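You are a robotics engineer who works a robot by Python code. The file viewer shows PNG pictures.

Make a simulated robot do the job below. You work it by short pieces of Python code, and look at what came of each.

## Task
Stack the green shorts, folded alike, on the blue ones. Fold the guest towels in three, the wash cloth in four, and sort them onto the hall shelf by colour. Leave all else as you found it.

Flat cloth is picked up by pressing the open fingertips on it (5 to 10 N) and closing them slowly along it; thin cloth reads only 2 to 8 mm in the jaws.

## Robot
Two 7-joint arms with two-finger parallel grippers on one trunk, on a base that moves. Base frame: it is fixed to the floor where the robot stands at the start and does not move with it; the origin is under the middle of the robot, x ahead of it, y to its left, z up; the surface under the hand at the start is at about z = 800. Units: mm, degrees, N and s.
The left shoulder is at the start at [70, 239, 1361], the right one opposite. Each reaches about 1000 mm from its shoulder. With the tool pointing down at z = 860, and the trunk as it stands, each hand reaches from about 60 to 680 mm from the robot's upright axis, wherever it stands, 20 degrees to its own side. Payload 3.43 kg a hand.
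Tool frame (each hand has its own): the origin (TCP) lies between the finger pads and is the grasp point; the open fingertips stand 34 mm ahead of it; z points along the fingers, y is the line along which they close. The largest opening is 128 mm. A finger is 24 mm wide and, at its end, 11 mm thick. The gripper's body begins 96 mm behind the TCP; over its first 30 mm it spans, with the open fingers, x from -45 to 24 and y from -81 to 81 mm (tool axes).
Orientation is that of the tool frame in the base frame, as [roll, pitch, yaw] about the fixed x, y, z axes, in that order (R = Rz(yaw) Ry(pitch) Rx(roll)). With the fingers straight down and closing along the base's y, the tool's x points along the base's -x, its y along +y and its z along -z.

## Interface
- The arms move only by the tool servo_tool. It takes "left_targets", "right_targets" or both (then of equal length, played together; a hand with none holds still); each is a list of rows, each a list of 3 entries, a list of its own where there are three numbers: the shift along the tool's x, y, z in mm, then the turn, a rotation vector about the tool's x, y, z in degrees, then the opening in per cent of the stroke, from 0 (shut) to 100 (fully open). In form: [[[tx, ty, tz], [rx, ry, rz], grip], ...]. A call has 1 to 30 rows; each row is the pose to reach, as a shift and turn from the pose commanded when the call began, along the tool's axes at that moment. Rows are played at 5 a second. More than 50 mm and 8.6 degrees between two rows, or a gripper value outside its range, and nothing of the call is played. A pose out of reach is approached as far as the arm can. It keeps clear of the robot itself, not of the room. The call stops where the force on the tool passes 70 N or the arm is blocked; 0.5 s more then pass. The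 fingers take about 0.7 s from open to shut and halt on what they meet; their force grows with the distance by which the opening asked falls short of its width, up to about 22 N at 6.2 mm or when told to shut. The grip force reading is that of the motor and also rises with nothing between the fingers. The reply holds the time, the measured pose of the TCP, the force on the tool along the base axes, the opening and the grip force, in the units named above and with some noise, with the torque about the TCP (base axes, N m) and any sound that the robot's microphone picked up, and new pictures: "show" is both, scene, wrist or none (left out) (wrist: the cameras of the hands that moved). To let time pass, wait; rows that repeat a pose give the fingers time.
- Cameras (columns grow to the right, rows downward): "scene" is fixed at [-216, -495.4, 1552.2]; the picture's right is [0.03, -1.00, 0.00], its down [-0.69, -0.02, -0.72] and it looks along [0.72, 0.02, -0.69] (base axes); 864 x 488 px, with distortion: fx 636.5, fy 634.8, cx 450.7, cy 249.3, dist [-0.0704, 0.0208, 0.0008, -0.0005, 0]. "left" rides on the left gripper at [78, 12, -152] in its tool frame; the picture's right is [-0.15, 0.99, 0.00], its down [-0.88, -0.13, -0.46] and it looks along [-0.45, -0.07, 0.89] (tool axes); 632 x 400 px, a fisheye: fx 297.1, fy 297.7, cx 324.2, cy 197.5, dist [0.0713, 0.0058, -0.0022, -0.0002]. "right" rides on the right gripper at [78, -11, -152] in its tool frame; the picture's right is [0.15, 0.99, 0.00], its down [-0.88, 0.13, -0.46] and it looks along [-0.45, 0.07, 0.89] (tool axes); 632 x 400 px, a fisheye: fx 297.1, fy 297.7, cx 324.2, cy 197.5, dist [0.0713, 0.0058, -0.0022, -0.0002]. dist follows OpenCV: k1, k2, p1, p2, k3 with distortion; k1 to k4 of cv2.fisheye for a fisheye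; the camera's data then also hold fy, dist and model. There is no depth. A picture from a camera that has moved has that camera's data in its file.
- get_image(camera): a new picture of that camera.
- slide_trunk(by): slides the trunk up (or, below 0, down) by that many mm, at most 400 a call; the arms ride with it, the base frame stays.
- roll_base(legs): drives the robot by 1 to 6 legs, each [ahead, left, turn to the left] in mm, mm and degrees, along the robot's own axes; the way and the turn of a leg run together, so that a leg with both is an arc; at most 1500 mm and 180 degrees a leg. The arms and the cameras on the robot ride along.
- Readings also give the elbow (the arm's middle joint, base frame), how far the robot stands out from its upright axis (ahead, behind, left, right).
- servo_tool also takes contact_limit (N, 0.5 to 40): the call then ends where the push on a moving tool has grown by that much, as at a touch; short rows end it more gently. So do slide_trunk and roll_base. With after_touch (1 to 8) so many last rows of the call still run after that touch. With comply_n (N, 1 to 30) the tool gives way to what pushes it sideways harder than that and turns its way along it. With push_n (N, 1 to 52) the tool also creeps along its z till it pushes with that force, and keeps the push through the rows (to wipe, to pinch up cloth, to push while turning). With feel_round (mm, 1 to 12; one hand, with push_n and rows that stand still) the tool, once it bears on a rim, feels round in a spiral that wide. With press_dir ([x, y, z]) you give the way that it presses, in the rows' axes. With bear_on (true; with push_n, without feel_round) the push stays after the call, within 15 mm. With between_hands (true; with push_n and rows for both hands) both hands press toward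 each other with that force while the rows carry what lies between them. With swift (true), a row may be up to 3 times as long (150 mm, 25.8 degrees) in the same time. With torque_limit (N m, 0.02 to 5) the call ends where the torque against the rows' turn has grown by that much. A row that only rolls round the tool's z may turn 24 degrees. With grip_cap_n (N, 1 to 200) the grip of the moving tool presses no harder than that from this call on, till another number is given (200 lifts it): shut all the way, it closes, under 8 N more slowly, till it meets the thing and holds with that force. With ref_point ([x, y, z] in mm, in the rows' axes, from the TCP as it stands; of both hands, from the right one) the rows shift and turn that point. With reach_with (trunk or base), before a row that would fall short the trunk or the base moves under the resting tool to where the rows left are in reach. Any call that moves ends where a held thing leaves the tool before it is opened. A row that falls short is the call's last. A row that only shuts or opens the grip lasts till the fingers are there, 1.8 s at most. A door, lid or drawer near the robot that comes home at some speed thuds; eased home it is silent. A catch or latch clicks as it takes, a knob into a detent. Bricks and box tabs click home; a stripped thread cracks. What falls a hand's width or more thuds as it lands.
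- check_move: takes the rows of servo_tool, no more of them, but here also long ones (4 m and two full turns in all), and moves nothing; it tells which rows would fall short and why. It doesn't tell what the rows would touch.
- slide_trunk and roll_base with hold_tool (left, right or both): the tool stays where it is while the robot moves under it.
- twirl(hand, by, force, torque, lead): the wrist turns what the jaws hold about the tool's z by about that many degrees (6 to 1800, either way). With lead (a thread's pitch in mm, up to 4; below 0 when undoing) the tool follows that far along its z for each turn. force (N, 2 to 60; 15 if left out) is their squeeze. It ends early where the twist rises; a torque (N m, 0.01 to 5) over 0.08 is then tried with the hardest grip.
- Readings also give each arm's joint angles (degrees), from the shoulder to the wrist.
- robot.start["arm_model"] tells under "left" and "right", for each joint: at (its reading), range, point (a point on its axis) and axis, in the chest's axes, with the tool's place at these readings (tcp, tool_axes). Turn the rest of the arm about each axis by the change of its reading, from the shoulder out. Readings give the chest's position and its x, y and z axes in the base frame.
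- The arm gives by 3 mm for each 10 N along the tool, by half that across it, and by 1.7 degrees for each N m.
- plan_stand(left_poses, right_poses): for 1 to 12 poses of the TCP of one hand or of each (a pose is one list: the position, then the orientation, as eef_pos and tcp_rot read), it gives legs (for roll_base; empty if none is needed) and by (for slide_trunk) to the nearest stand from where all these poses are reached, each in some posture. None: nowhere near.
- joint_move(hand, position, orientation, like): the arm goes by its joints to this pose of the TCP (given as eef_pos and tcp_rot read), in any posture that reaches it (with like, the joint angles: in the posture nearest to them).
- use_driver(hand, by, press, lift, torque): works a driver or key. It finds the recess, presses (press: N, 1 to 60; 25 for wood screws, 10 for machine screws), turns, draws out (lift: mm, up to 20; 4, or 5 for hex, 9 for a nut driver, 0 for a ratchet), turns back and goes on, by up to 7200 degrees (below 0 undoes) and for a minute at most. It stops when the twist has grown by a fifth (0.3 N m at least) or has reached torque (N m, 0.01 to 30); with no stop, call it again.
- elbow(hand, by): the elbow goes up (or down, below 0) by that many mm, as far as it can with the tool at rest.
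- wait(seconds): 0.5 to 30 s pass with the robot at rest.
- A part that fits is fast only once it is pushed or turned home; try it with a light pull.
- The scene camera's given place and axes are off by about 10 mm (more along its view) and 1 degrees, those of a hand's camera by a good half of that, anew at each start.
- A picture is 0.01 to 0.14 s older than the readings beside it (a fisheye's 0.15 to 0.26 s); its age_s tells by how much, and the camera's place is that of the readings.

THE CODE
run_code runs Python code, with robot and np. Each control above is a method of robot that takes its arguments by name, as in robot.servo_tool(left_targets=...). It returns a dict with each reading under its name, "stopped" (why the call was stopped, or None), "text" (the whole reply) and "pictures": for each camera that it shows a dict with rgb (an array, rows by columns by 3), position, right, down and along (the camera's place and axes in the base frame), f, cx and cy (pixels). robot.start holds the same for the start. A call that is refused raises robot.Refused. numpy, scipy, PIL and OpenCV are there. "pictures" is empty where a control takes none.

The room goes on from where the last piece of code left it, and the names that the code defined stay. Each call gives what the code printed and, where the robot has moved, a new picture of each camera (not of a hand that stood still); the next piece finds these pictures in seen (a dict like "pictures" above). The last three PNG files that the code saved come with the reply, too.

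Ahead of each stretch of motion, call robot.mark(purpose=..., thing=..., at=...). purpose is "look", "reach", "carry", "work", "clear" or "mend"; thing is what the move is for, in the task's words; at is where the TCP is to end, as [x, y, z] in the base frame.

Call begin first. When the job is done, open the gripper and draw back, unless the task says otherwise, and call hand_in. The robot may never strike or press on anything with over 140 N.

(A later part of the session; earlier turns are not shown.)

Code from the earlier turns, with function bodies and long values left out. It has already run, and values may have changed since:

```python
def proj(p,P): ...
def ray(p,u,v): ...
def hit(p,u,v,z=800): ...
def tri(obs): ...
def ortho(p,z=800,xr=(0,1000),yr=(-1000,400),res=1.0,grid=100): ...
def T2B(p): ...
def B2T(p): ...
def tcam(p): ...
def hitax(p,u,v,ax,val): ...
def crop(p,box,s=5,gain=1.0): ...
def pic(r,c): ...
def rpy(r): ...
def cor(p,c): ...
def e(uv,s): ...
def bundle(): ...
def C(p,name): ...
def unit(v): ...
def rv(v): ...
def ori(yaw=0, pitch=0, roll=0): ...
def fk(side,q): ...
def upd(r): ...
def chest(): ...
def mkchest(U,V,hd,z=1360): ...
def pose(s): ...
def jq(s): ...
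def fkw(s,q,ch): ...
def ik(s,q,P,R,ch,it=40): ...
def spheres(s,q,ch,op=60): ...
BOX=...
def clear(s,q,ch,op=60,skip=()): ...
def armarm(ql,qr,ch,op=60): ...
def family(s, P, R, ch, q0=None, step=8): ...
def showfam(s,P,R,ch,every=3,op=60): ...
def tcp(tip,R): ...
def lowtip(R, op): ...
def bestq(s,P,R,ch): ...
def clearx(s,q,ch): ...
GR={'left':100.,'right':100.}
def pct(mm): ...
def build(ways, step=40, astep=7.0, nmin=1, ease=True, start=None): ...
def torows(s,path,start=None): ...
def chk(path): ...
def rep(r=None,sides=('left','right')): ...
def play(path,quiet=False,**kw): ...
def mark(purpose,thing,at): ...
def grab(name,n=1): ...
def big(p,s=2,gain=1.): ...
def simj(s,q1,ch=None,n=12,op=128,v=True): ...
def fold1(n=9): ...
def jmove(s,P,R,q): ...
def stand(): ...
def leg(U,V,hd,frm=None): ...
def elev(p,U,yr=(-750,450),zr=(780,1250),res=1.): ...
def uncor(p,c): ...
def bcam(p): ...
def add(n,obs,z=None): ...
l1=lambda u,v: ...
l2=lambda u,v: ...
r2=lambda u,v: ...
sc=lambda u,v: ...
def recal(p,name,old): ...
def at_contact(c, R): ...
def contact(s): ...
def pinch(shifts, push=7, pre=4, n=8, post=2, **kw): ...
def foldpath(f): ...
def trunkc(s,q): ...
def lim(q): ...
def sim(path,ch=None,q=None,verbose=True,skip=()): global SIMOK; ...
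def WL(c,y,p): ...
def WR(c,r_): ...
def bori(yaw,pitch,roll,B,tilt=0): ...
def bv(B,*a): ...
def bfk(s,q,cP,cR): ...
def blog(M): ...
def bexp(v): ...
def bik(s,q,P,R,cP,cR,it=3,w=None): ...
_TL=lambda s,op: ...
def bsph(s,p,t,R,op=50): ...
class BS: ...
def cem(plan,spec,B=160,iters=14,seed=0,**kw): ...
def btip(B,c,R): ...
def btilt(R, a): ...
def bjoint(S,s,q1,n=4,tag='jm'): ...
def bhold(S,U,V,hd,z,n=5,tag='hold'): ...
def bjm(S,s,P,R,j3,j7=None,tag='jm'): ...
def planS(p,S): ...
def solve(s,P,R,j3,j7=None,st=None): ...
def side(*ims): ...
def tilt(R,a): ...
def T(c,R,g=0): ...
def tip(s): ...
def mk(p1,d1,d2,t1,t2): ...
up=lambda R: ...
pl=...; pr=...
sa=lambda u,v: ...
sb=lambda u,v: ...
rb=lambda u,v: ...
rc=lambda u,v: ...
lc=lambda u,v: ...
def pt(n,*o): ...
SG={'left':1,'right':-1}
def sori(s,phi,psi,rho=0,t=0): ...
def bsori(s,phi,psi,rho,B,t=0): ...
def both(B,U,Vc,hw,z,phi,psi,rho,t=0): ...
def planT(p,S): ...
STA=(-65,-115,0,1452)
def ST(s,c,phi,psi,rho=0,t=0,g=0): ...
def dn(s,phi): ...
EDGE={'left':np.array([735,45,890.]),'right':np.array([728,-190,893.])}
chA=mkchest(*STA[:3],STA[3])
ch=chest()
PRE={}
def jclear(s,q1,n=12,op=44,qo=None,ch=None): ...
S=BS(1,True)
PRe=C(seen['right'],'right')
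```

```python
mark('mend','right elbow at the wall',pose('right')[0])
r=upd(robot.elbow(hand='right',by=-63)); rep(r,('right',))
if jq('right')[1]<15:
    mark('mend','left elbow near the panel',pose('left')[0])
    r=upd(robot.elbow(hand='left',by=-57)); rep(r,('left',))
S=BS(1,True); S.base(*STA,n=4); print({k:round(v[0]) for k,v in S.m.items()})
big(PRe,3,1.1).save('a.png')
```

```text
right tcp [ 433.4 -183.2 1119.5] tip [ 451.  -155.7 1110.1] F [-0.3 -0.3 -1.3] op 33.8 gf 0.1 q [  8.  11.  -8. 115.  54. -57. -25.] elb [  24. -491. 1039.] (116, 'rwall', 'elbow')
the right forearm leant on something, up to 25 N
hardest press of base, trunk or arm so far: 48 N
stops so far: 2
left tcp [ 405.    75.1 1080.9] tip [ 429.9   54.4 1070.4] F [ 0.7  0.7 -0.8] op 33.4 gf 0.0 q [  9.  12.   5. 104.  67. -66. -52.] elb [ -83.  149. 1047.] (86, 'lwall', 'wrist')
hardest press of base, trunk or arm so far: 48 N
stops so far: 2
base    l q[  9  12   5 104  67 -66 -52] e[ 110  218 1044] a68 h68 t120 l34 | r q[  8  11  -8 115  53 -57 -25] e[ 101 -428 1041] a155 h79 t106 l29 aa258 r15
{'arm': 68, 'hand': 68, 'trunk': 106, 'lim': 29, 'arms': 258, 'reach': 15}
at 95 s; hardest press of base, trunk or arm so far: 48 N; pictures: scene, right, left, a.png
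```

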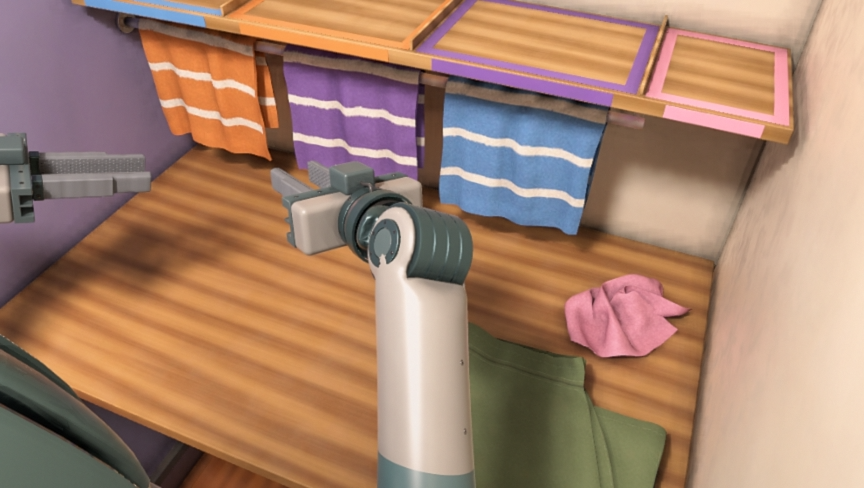

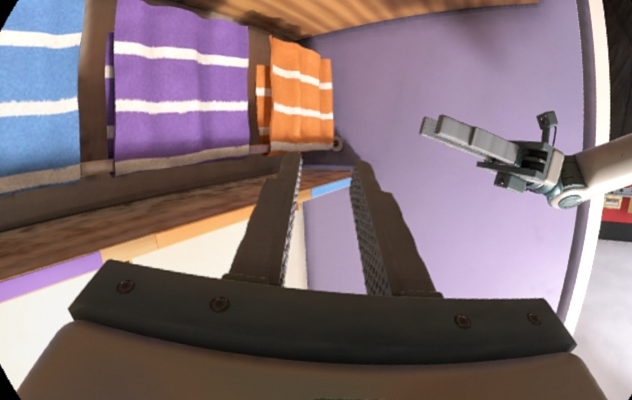

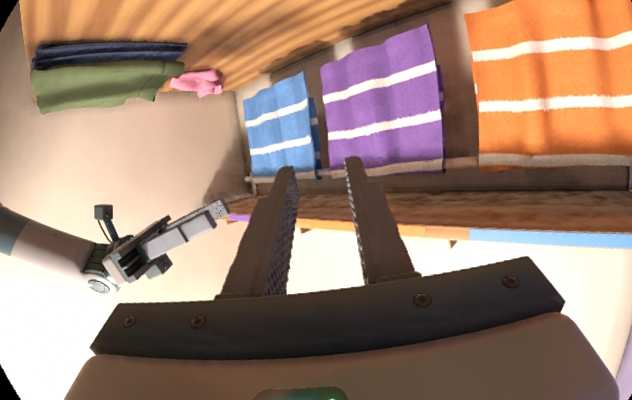

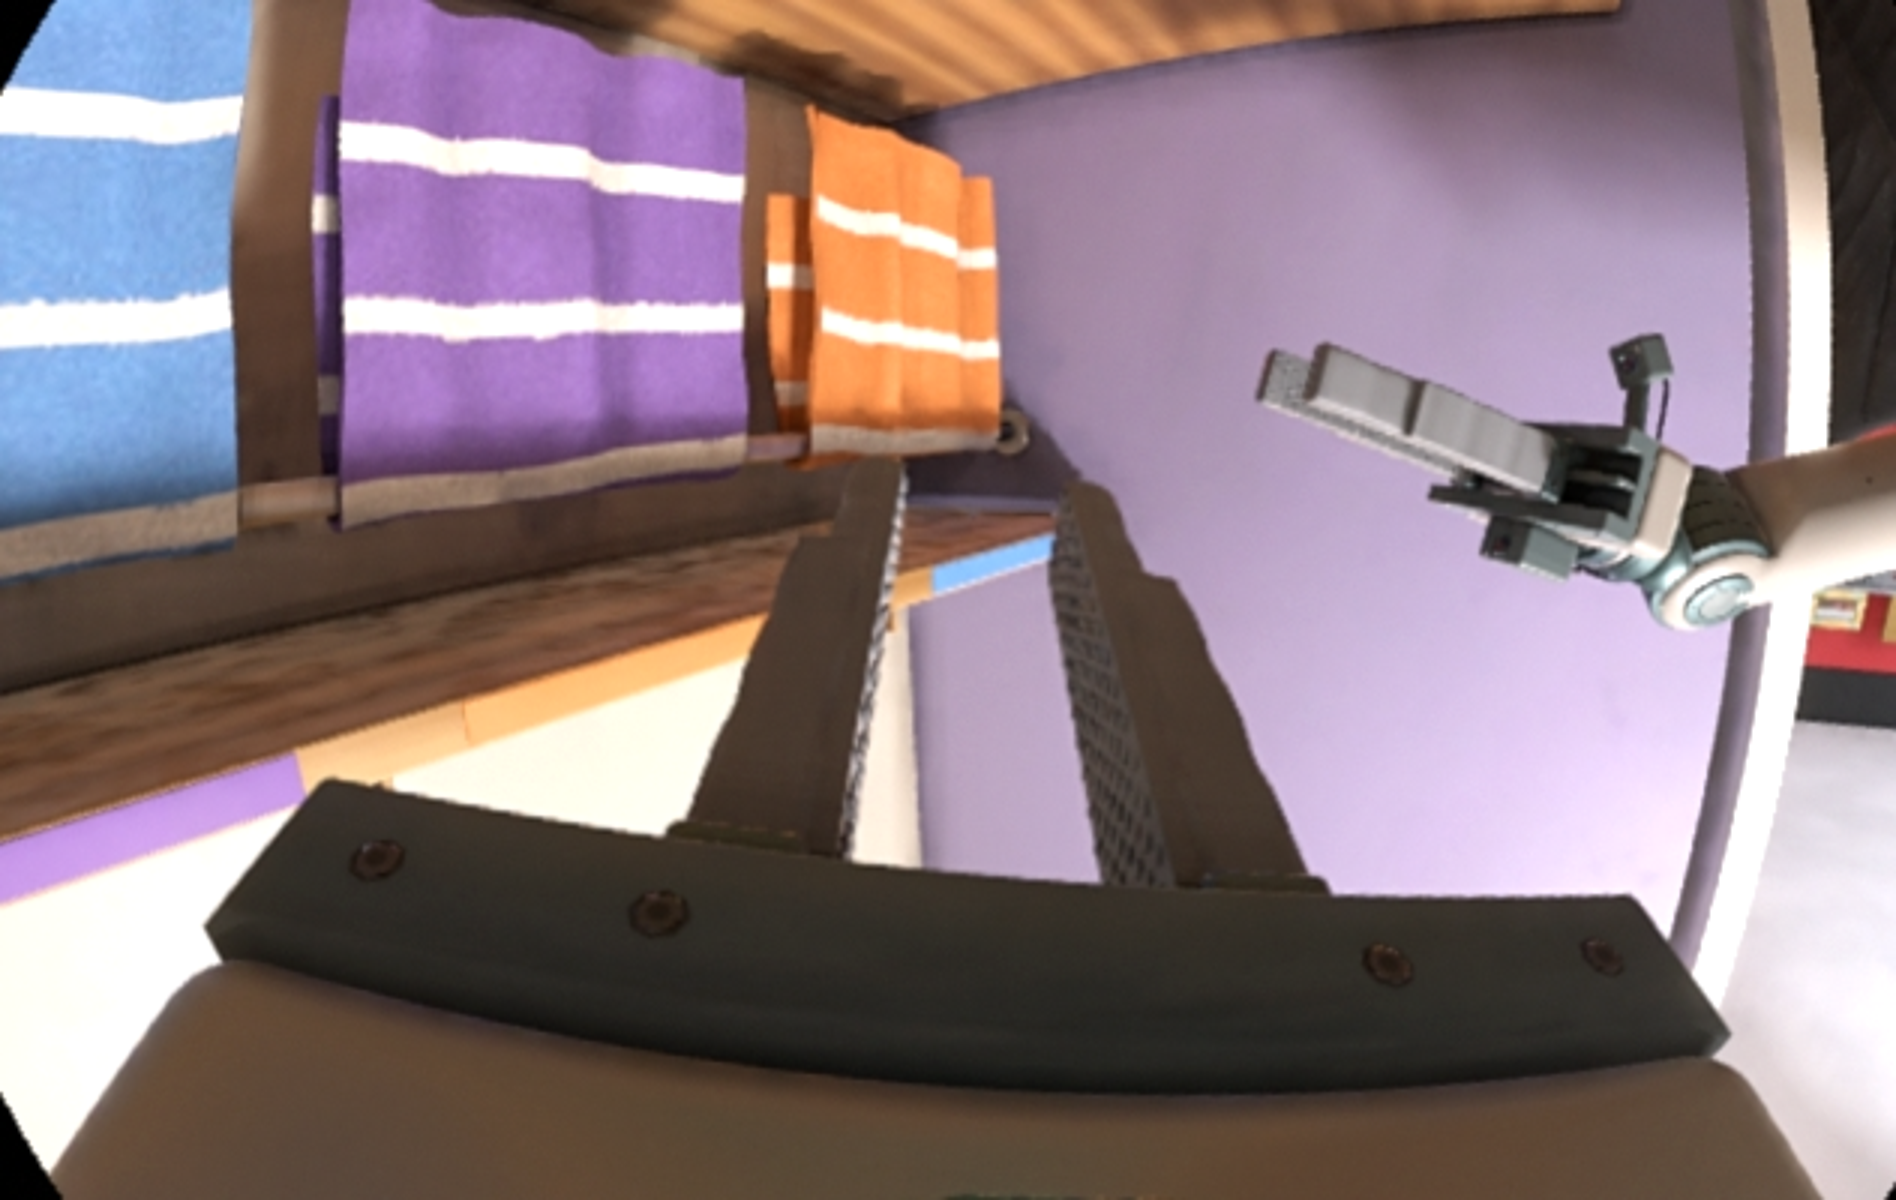

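```python
print([hitax(PRe,*e(uv,3),1,368).round() for uv in[(1748,300),(1745,150)]],[hitax(PRe,*e(uv,3),1,352).round() for uv in[(1782,300),(1830,300)]])
BOX['casing']=([60,350,0],[180,600,2500])
_sph0=spheres
def spheres(s,q,ch,op=60):
    sp=_sph0(s,q,ch,op); p,a,t,R=fkw(s,q,ch); return np.vstack([sp,[[*(t+R@[-42,0,-145]),28,4]]])
_TL=lambda s,op:np.array([[0,0,-180],[-10,-45,-125],[-10,45,-125],[-10,-45,-150],[-10,45,-150],[-42,0,-145],[84,12 if s=='left' else -11,-163],[0,op/2+8,-105],[0,-op/2-8,-105],[0,op/2+4,-40],[0,-op/2-4,-40]],float)
_RAD=np.array([65]*4+[82]+[55]*3+[60,42,36,36,36,36,28,28,16,16,12,12.])
STA=(-65,-125,0,1452)
S=BS(1,True); S.base(*STA,n=4); print({k:round(v[0]) for k,v in S.m.items()})
if min(S.m['arm'][0],S.m['hand'][0])>25:
    mark('reach','purple guest towel',S.T['left'][0][0])
    r=upd(robot.roll_base(legs=[leg(*STA[:3])])); rep(r); print(stand())
```

```text
[array([ 173.,  368., 1007.]), array([170., 368., 905.])] [array([ 153.,  352., 1008.]), array([ 120.,  352., 1006.])]
base    l q[  9  12   5 104  67 -66 -52] e[ 110  208 1044] a60 h68 t120 l34 | r q[  8  11  -8 115  53 -57 -25] e[ 101 -438 1041] a155 h79 t106 l29 aa258 r15
{'arm': 60, 'hand': 68, 'trunk': 106, 'lim': 29, 'arms': 258, 'reach': 15}
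left tcp [ 571.1   39.8 1082.7] tip [ 591.7   14.9 1072.2] F [-0.4  0.4 -0.2] op 33.4 gf 0.0 q [  9.  12.   5. 105.  67. -66. -52.] elb [ 106.  200. 1046.] (66, 'casing', 'elbow')
right tcp [ 551.2 -220.3 1119.4] tip [ 573.6 -196.5 1109.9] F [ 0.2 -1.1 -0.9] op 33.8 gf 0.0 q [  8.  11.  -8. 115.  53. -57. -25.] elb [  93. -444. 1039.] (64, 'shelf', 'finger')
hardest press of base, trunk or arm so far: 48 N
stops so far: 2
[ -64.74029386 -129.79177305   -0.2       ]
at 98 s; hardest press of base, trunk or arm so far: 48 N; pictures: scene, right, left
```

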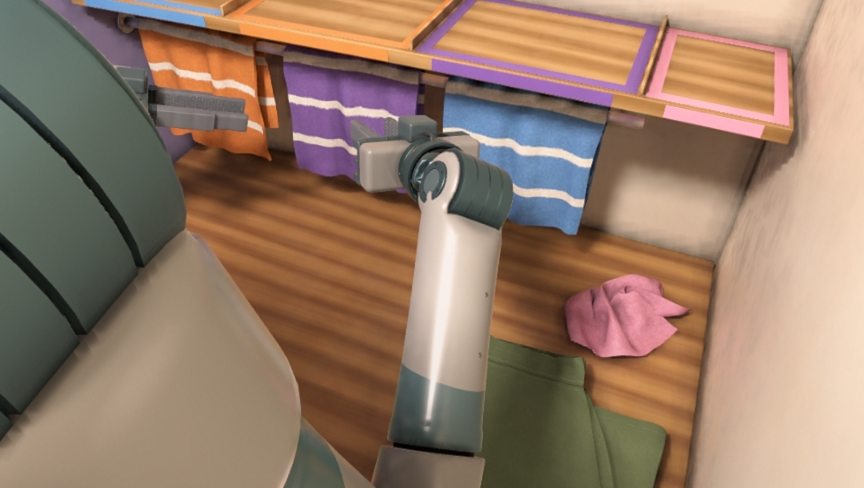

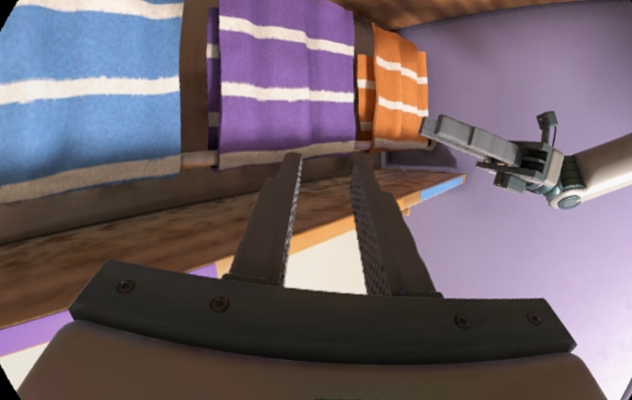

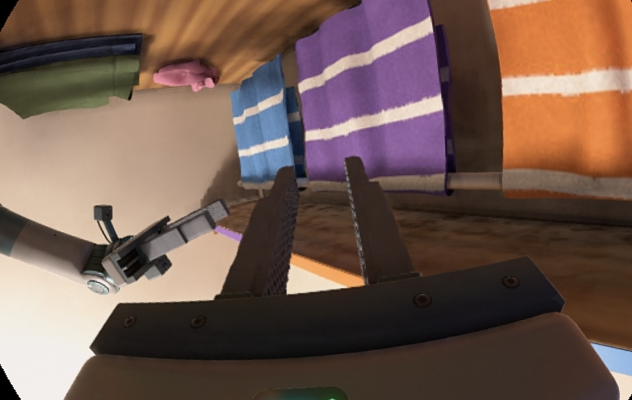

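```python
def go(ways,step=35,astep=6.5,skip=(),need=None,dry=False,path=None,**kw):
    bk={k:kw.pop(k) for k in('ease','nmin') if k in kw}
    path=path or build(ways,step=step,astep=astep,**bk); sim(path,skip=skip)
    nd=dict(clear=10,trunk=20,lim=8,arms=15); nd.update(need or {})
    bad=[k for k in nd if SIMOK[k]<nd[k]]+(['err'] if SIMOK['err']>3 else [])
    if len(next(iter(path.values())))>30: print('long path',len(next(iter(path.values()))))
    if not bad:
        t=robot.check_move(**{s+'_targets':torows(s,p[:30]) for s,p in path.items()})['text']
        if 'every row is in reach' not in t: print(t); bad=['check']
    if bad: raise RuntimeError('NOT PLAYED '+str(bad))
    if dry: return path
    r=play(path,**kw)
    if r.get('stopped') and 'contact_limit' not in kw: raise RuntimeError('stopped')
    return r
_rep=rep
def rep(r=None,sides=('left','right')):
    if r is not None and r.get('stopped'): print('STOPPED',r['stopped'])
    _rep(None,sides)
    if r is not None:
        ex=[l for l in r['text'].split('\n') if not any(l.startswith(k) for k in('left_','right_','trunk travel','robot x','stands out','chest ','time_s','left joints allow','right joints allow','stops so far','hardest press'))]
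        if ex: print('\n'.join(ex))
PH,PS=52,18
ways={s:[ST(s,EDGE[s]+[-52,SG[s]*8,0],PH,PS,g=pct(46))] for s in SG}
mark('reach','purple guest towel',ways['left'][0][0])
r=go(ways)
pl=grab('left',2);pr=grab('right',2)
side(crop(pl,(170,0,470,300),3,1.2),crop(pr,(170,0,470,300),3,1.2)).save('a.png')
```

```text
sim left 8 rows err 0 clear (43, 'table', 'cam', 7) trunk 120 lim 33 q [ 25.  10.   6.  50.  84. -61. -96.] elb [ 213.  189. 1087.]
 sim right 8 rows err 0 clear (1, 'stack', 'cam', 7) trunk 109 lim 31 q [ 22.   8. -11.  57.  88. -46. -89.] elb [ 195. -420. 1076.]
 arms (180, 'finger', 'finger', 0)
Traceback (most recent call last):
  File "code67", line 26, in <module>
    r=go(ways)
  File "code67", line 11, in go
    if bad: raise RuntimeError('NOT PLAYED '+str(bad))
            ^^^^^^^^^^^^^^^^^^^^^^^^^^^^^^^^^^^^^^^^^^
RuntimeError: NOT PLAYED ['clear']
at 98 s; hardest press of base, trunk or arm so far: 48 N; pictures: none, as the robot has not moved
```

```python
PH,PS=52,25
ways={s:[ST(s,EDGE[s]+[-50,SG[s]*8,0],PH,PS,g=pct(46))] for s in SG}
r=go(ways)
pl=grab('left',2);pr=grab('right',2)
side(crop(pl,(170,0,470,300),3,1.2),crop(pr,(170,0,470,300),3,1.2)).save('a.png')
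```

```text
sim left 8 rows err 0 clear (45, 'rail', 'body', 7) trunk 121 lim 34 q [ 24.  11.   3.  56.  75. -59. -85.] elb [ 210.  195. 1086.]
 sim right 8 rows err 0 clear (24, 'stack', 'cam', 7) trunk 109 lim 32 q [ 23.   9. -15.  62.  76. -45. -74.] elb [ 199. -430. 1080.]
 arms (179, 'finger', 'finger', 0)
left tcp [667.8  78.4 903.8] tip [686.7  54.1 889.4] F [-0.4 -1.   0. ] op 45.4 gf 0.1 q [ 24.  12.   2.  58.  76. -59. -84.] elb [ 207.  195. 1082.] (47, 'rail', 'body')
right tcp [ 660.5 -222.   907.6] tip [ 679.5 -197.7  893.3] F [0.2 0.5 0.4] op 45.6 gf 0.0 q [ 23.  10. -15.  64.  76. -45. -73.] elb [ 196. -437. 1076.] (26, 'stack', 'cam')
at 101 s; hardest press of base, trunk or arm so far: 48 N; pictures: scene, right, left, a.png
```

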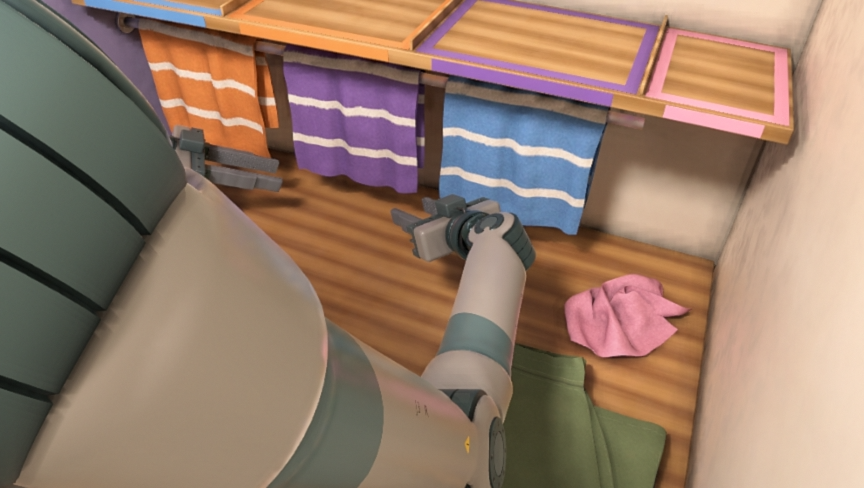

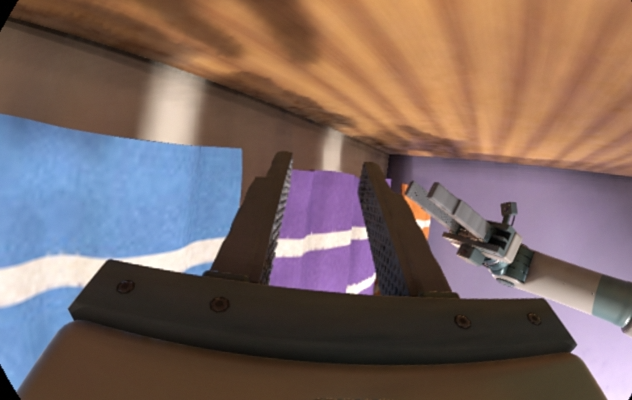

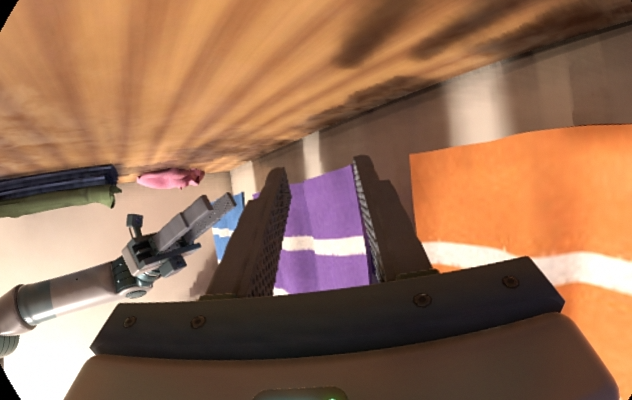

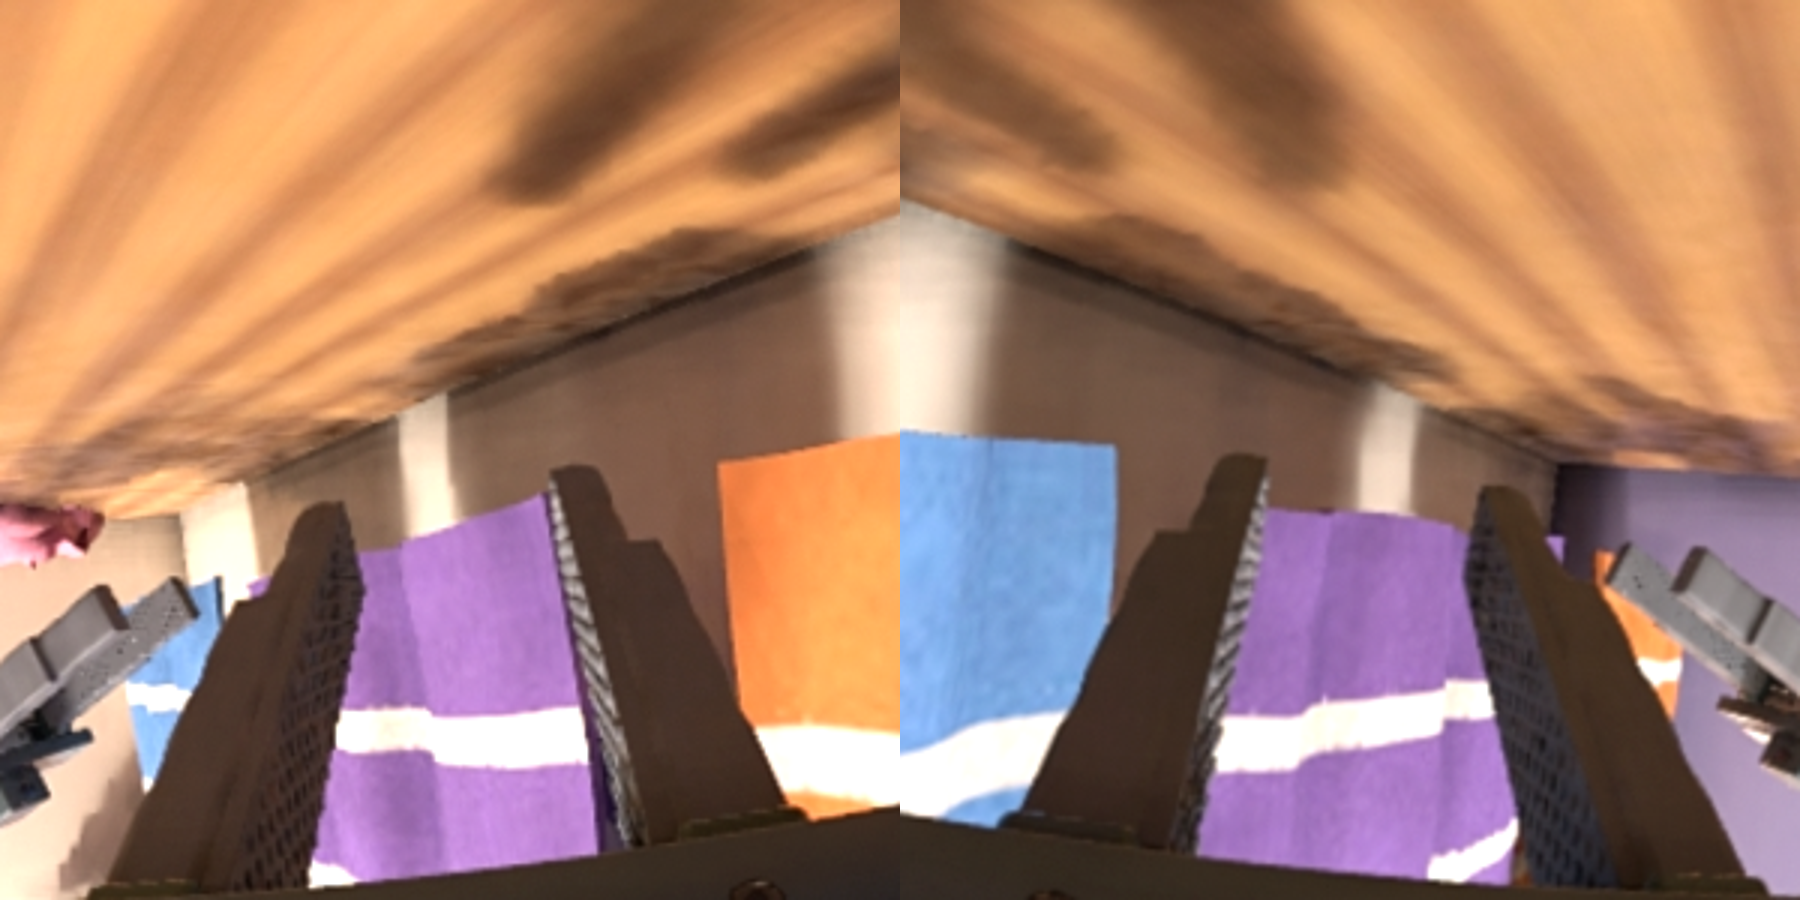

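```python
cl=lambda u,v:(pl,*(e((u,v),3)+[170,0])); cr=lambda u,v:(pr,*(e((u-900,v),3)+[170,0]))
pt('purple BL',sa(945,842),cl(543,493),cr(1563,537)); pt('purple BL wrists',cl(543,493),cr(1563,537))
pt('purple BR',sa(1536,962),cl(248,584),rb(980,620),rc(1210,80))
pt('blue BL',sb(253,768),cr(1115,446),cl(218,577)); pt('orange BR',sa(808,803),cl(718,462),cr(1594,553))
```

```text
purple BL [728.  40. 881.] 0.2
purple BL wrists [728.  40. 880.] 0.2
purple BR [ 729. -191.  890.] 1.8
blue BL [ 727. -232.  882.] 1.1
orange BR [731.  97. 883.] 1.3
at 101 s; hardest press of base, trunk or arm so far: 48 N; pictures: none, as the robot has not moved
```

```python
EDGE={'left':np.array([728,40,886.]),'right':np.array([729,-191,892.])}
ways={s:[ST(s,EDGE[s]+[-12,SG[s]*3,0],PH,PS,g=pct(46)),ST(s,EDGE[s]+[15,-SG[s]*20,0],PH,PS,g=pct(46))] for s in SG}
mark('reach','purple guest towel',ways['left'][1][0])
r=go(ways,step=16,skip=('rail',))
pl=grab('left');pr=grab('right')
side(crop(pl,(170,50,470,300),3,1.3),crop(pr,(170,50,470,300),3,1.3)).save('a.png')
```

```text
sim left 6 rows err 0 clear (62, 'lwall', 'wrist', 0) trunk 143 lim 31 q [ 36.   8.   1.  37.  76. -55. -94.] elb [ 282.  171. 1128.]
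 sim right 6 rows err 0 clear (28, 'stack', 'cam', 0) trunk 126 lim 27 q [ 35.   4. -14.  41.  81. -44. -86.] elb [ 277. -389. 1124.]
 arms (154, 'finger', 'finger', 5)
left tcp [724.4  45.7 899.6] tip [743.3  21.4 885.2] F [0.9 0.3 0.7] op 45.4 gf 0.0 q [ 35.   8.   1.  39.  76. -56. -93.] elb [ 279.  171. 1124.] (-11, 'rail', 'body')
right tcp [ 727.5 -197.7  904.9] tip [ 746.4 -173.2  890.6] F [-0.6 -0.1 -1.4] op 45.6 gf 0.0 q [ 34.   4. -14.  43.  80. -44. -85.] elb [ 273. -391. 1119.] (-12, 'rail', 'body')
at 103 s; hardest press of base, trunk or arm so far: 48 N; pictures: scene, right, left, a.png
```

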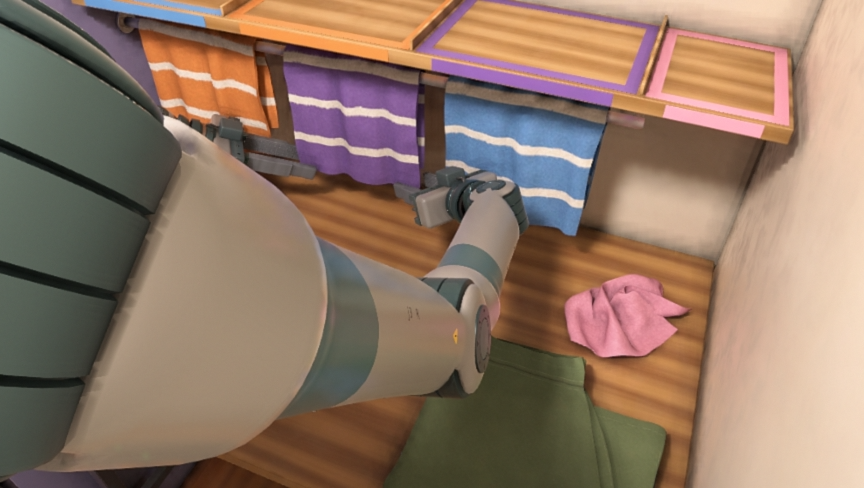

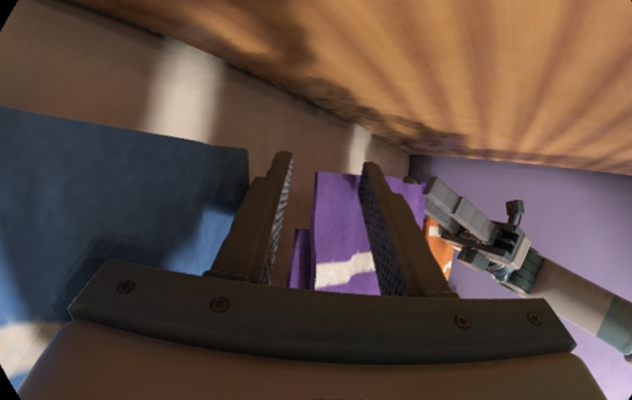

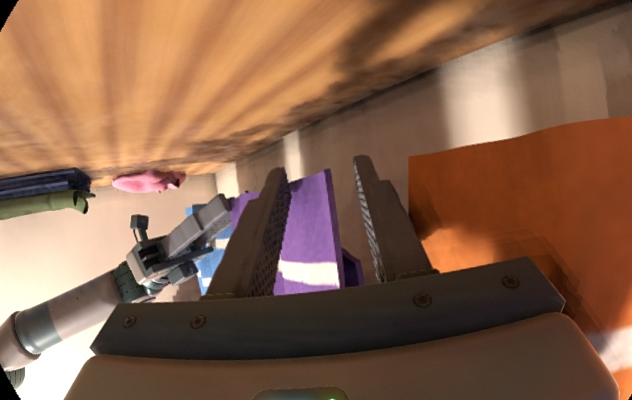

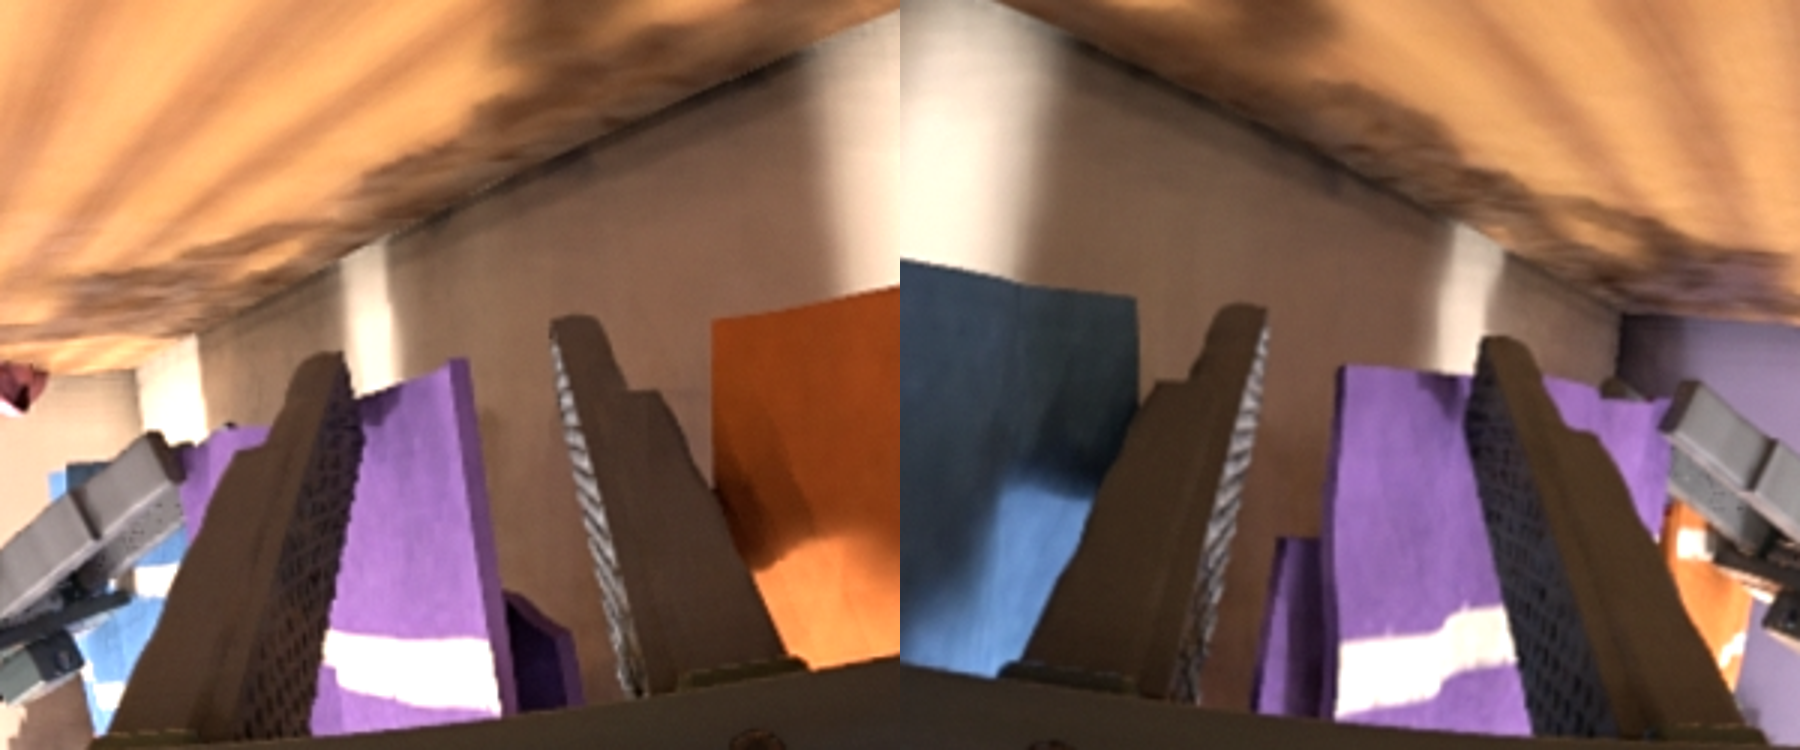

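```python
def clamp(sides,phi,sh=18,deeper=3,n=6):
    path={}
    for s in sides:
        P,R=pose(s); d,nn=dn(s,phi[s] if isinstance(phi,dict) else phi); g=GR[s]
        path[s]=[(P+(nn*sh+d*deeper)*min(1,(k+1)/n),R,g*(1-k/n)) for k in range(1,n+1)]+[(P+nn*sh+d*deeper,R,0)]*2
    return play(path)
mark('work','purple guest towel',pose('left')[0])
r=clamp(SG,PH)
pl=grab('left');pr=grab('right')
side(crop(pl,(170,50,470,300),3,1.3),crop(pr,(170,50,470,300),3,1.3)).save('a.png')
```

```text
STOPPED stopped in row 5 (right hand): the held thing left the tool; the commanded pose is now the measured one
left tcp [713.6  33.6 898.5] tip [732.5   9.4 884. ] F [-0.7 -0.1  0.4] op 7.1 gf 0.1 q [ 32.   8.   1.  45.  75. -55. -89.] elb [ 259.  167. 1105.] (1, 'rail', 'body')
right tcp [ 713.7 -184.   905.3] tip [ 732.7 -159.8  890.8] F [0.7 0.2 0.3] op 6.9 gf 0.1 q [ 32.   4. -15.  48.  77. -43. -80.] elb [ 260. -393. 1106.] (0, 'rail', 'body')
stopped in row 5 (right hand): the held thing left the tool; the commanded pose is now the measured one
at 105 s; hardest press of base, trunk or arm so far: 48 N; pictures: scene, right, left, a.png
```

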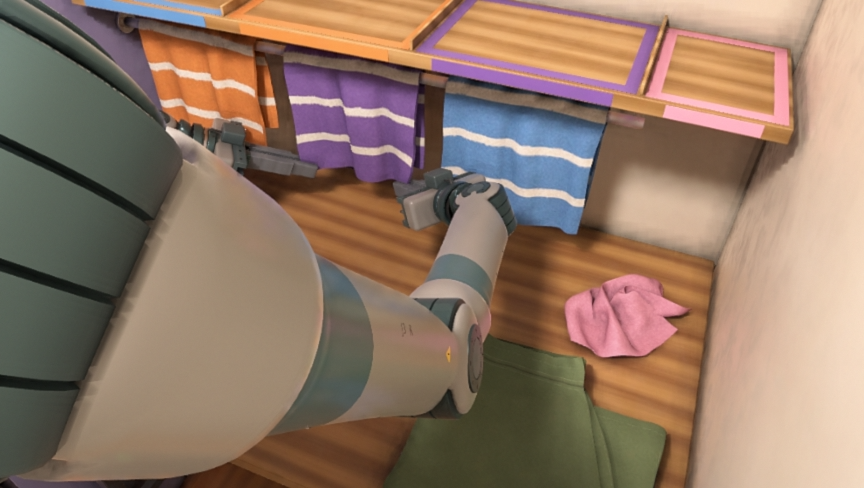

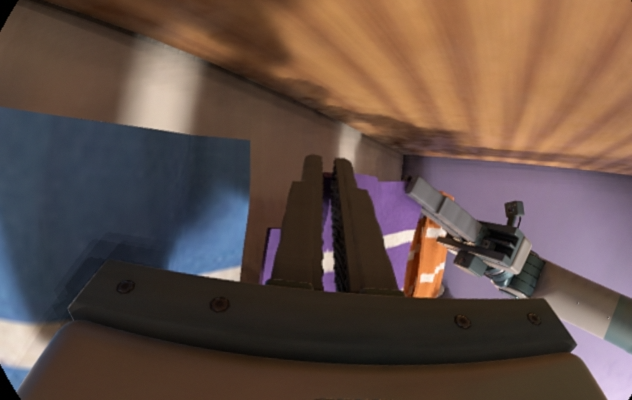

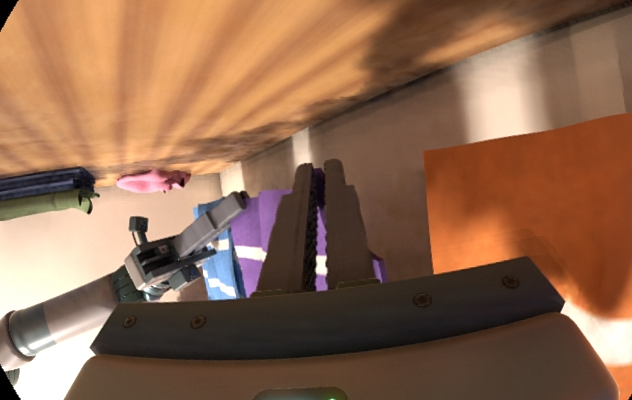

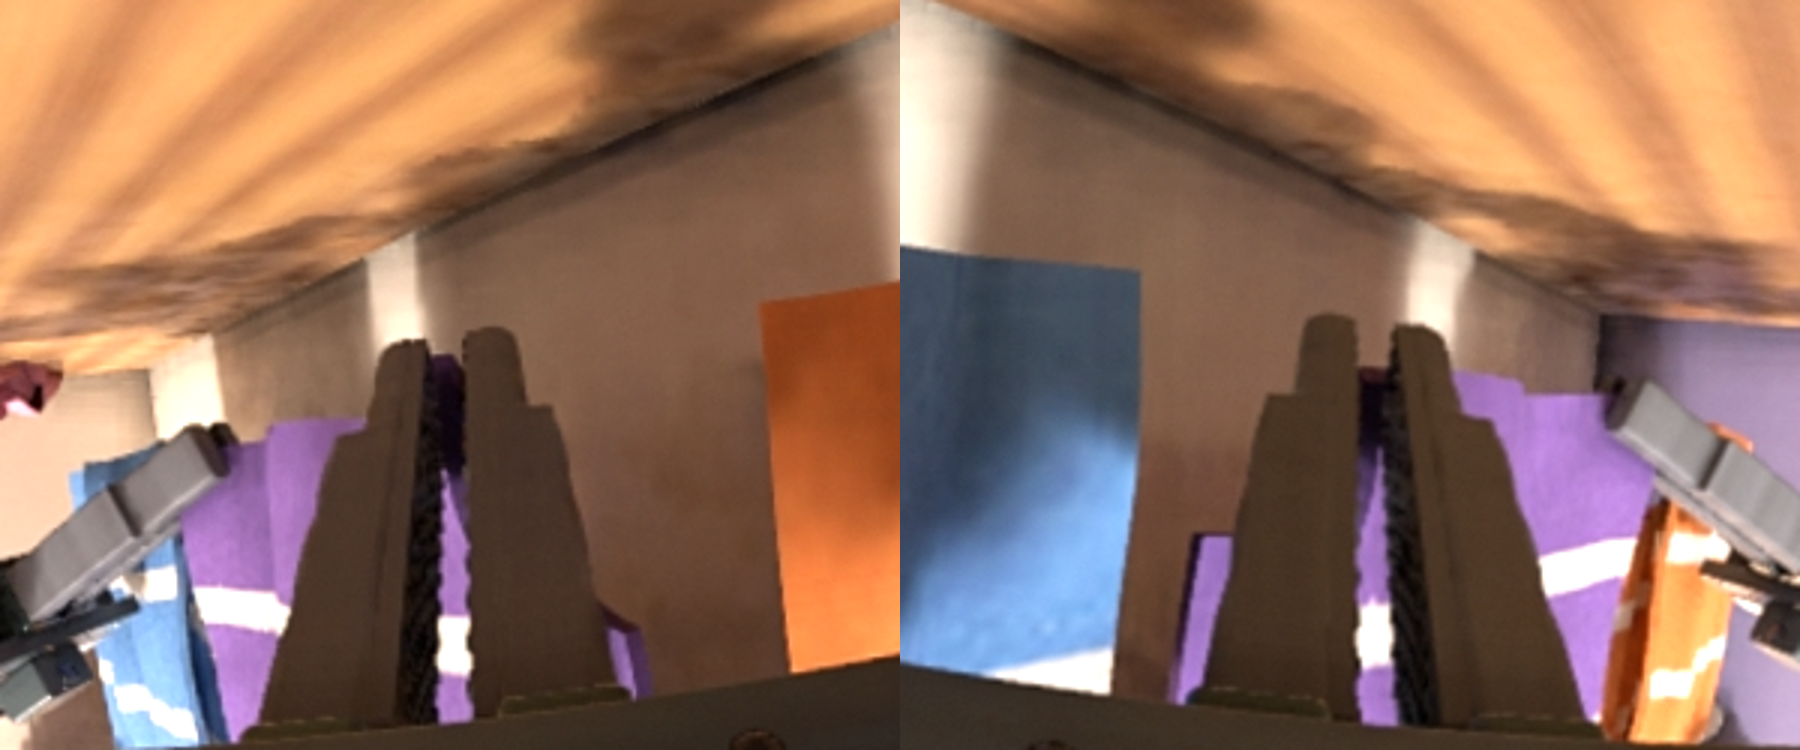

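```python
path={s:[(*pose(s),0)]*2 for s in SG}
r=play(path)
pl=grab('left');pr=grab('right')
side(crop(pl,(220,100,420,250),4,1.6),crop(pr,(220,100,420,250),4,1.6)).save('a.png')
```

```text
left tcp [713.8  33.6 898.3] tip [732.7   9.4 883.8] F [-0.4  0.2  0. ] op 3.3 gf 19.6 q [ 32.   8.   1.  44.  75. -55. -89.] elb [ 259.  166. 1109.] (0, 'rail', 'body')
right tcp [ 713.6 -184.5  905.5] tip [ 732.5 -160.3  891. ] F [-0.6  0.3  0.5] op 3.3 gf 19.1 q [ 32.   4. -15.  48.  77. -44. -80.] elb [ 260. -393. 1106.] (0, 'rail', 'body')
at 106 s; hardest press of base, trunk or arm so far: 48 N; pictures: scene, right, left, a.png
```

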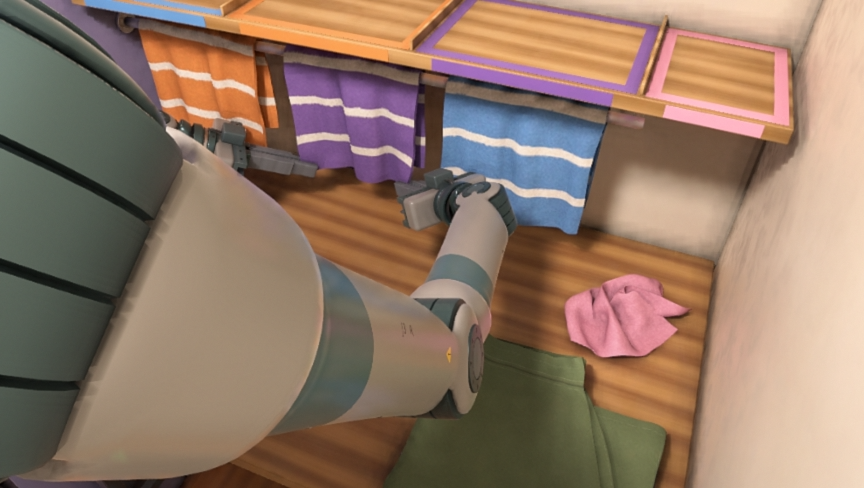

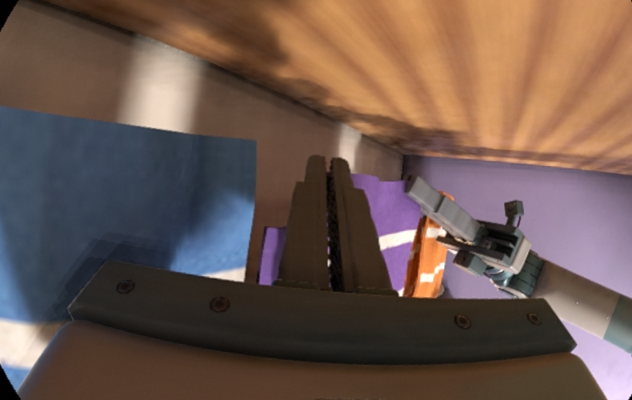

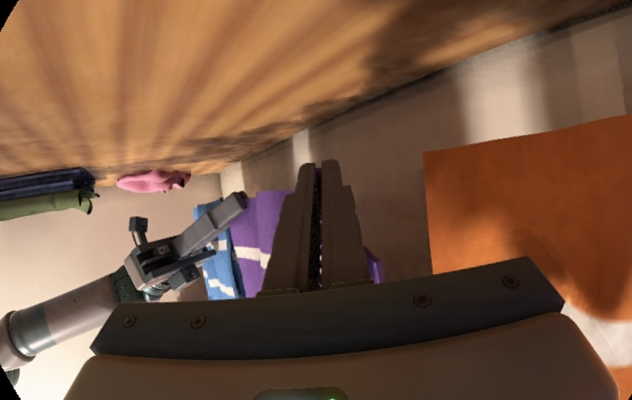

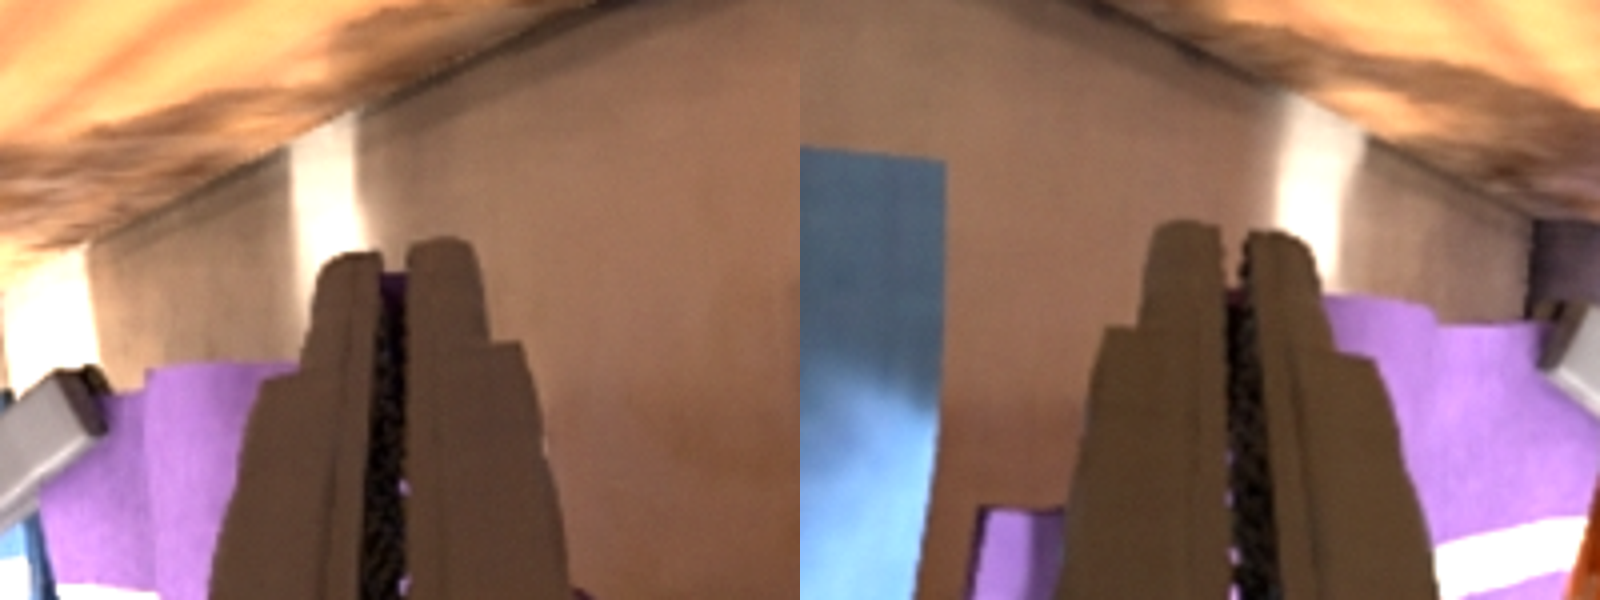

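```python
def two(U,Vc,hw,z,phi,psi,rho,t=0,g=0):
    f=lambda a,s:a[s] if isinstance(a,dict) else a
    return {s:ST(s,[f(U,s),Vc+SG[s]*hw,f(z,s)],f(phi,s),f(psi,s),f(rho,s),f(t,s),g) for s in SG}
def seq(*ws): return {s:[w[s] for w in ws] for s in ws[0]}
w=seq(two(660,-77,91,945,54,22,12),two(530,-82,95,1045,58,14,42),two(335,-88,95,1130,62,8,80))
mark('carry','purple guest towel',w['left'][-1][0])
r=go(w,step=34,astep=6.8,skip=('rail',))
```

```text
sim left 15 rows err 0 clear (51, 'casing', 'wrist', 14) trunk 89 lim 11 q [-19.   8.  19. 133.  89. -77.  20.] elb [-100.  186. 1044.]
 sim right 15 rows err 0 clear (48, 'stack', 'cam', 1) trunk 95 lim 8 q [-20.  13.   1. 136.  78. -61.  25.] elb [-105. -461. 1052.]
 arms (136, 'finger', 'finger', 0)
left tcp [ 317.6   34.  1137. ] tip [ 333.2    4.1 1132.4] F [-0.7 -6.2 -0.1] op 3.1 gf 20.0 q [-19.   9.  20. 134.  90. -77.  20.] elb [-100.  185. 1047.] (51, 'casing', 'wrist')
right tcp [ 320.1 -211.5 1133. ] tip [ 335.5 -181.6 1128.3] F [0.  5.9 0. ] op 3.3 gf 19.2 q [-19.  12.   1. 136.  78. -63.  25.] elb [-103. -459. 1045.] (146, 'rwall', 'elbow')
at 110 s; hardest press of base, trunk or arm so far: 48 N; pictures: scene, right, left
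```

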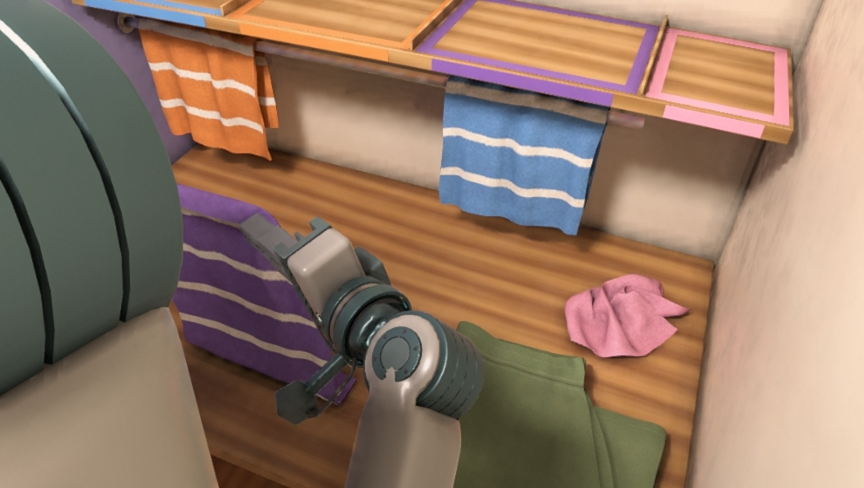

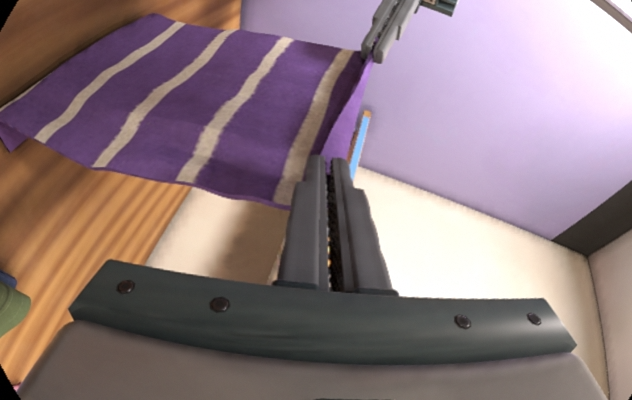

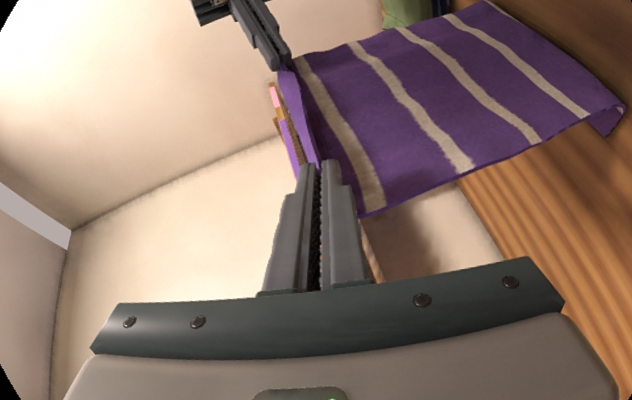

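```python
w=seq(two(420,-88,90,1210,62,14,125),two(560,-88,90,1245,62,20,175))
mark('carry','purple guest towel',w['left'][-1][0])
r=go(w,step=30,astep=6.8,need=dict(lim=7))
pl=grab('left');pr=grab('right');ps=grab('scene')
```

```text
sim left 16 rows err 0 clear (46, 'casing', 'elbow', 7) trunk 92 lim 7 q [ 25.  12.   9. 116.  70. -92. 141.] elb [ 212.  203. 1090.]
 sim right 16 rows err 0 clear (80, 'shelf', 'finger', 15) trunk 89 lim 5 q [ 26.   1.   5. 118.  59. -94. 142.] elb [ 218. -377. 1084.]
 arms (155, 'finger', 'finger', 15)
Traceback (most recent call last):
  File "code74", line 4, in <module>
    r=go(w,step=30,astep=6.8,need=dict(lim=7))
  File "code67", line 11, in go
    if bad: raise RuntimeError('NOT PLAYED '+str(bad))
            ^^^^^^^^^^^^^^^^^^^^^^^^^^^^^^^^^^^^^^^^^^
RuntimeError: NOT PLAYED ['lim']
at 110 s; hardest press of base, trunk or arm so far: 48 N; pictures: none, as the robot has not moved
```

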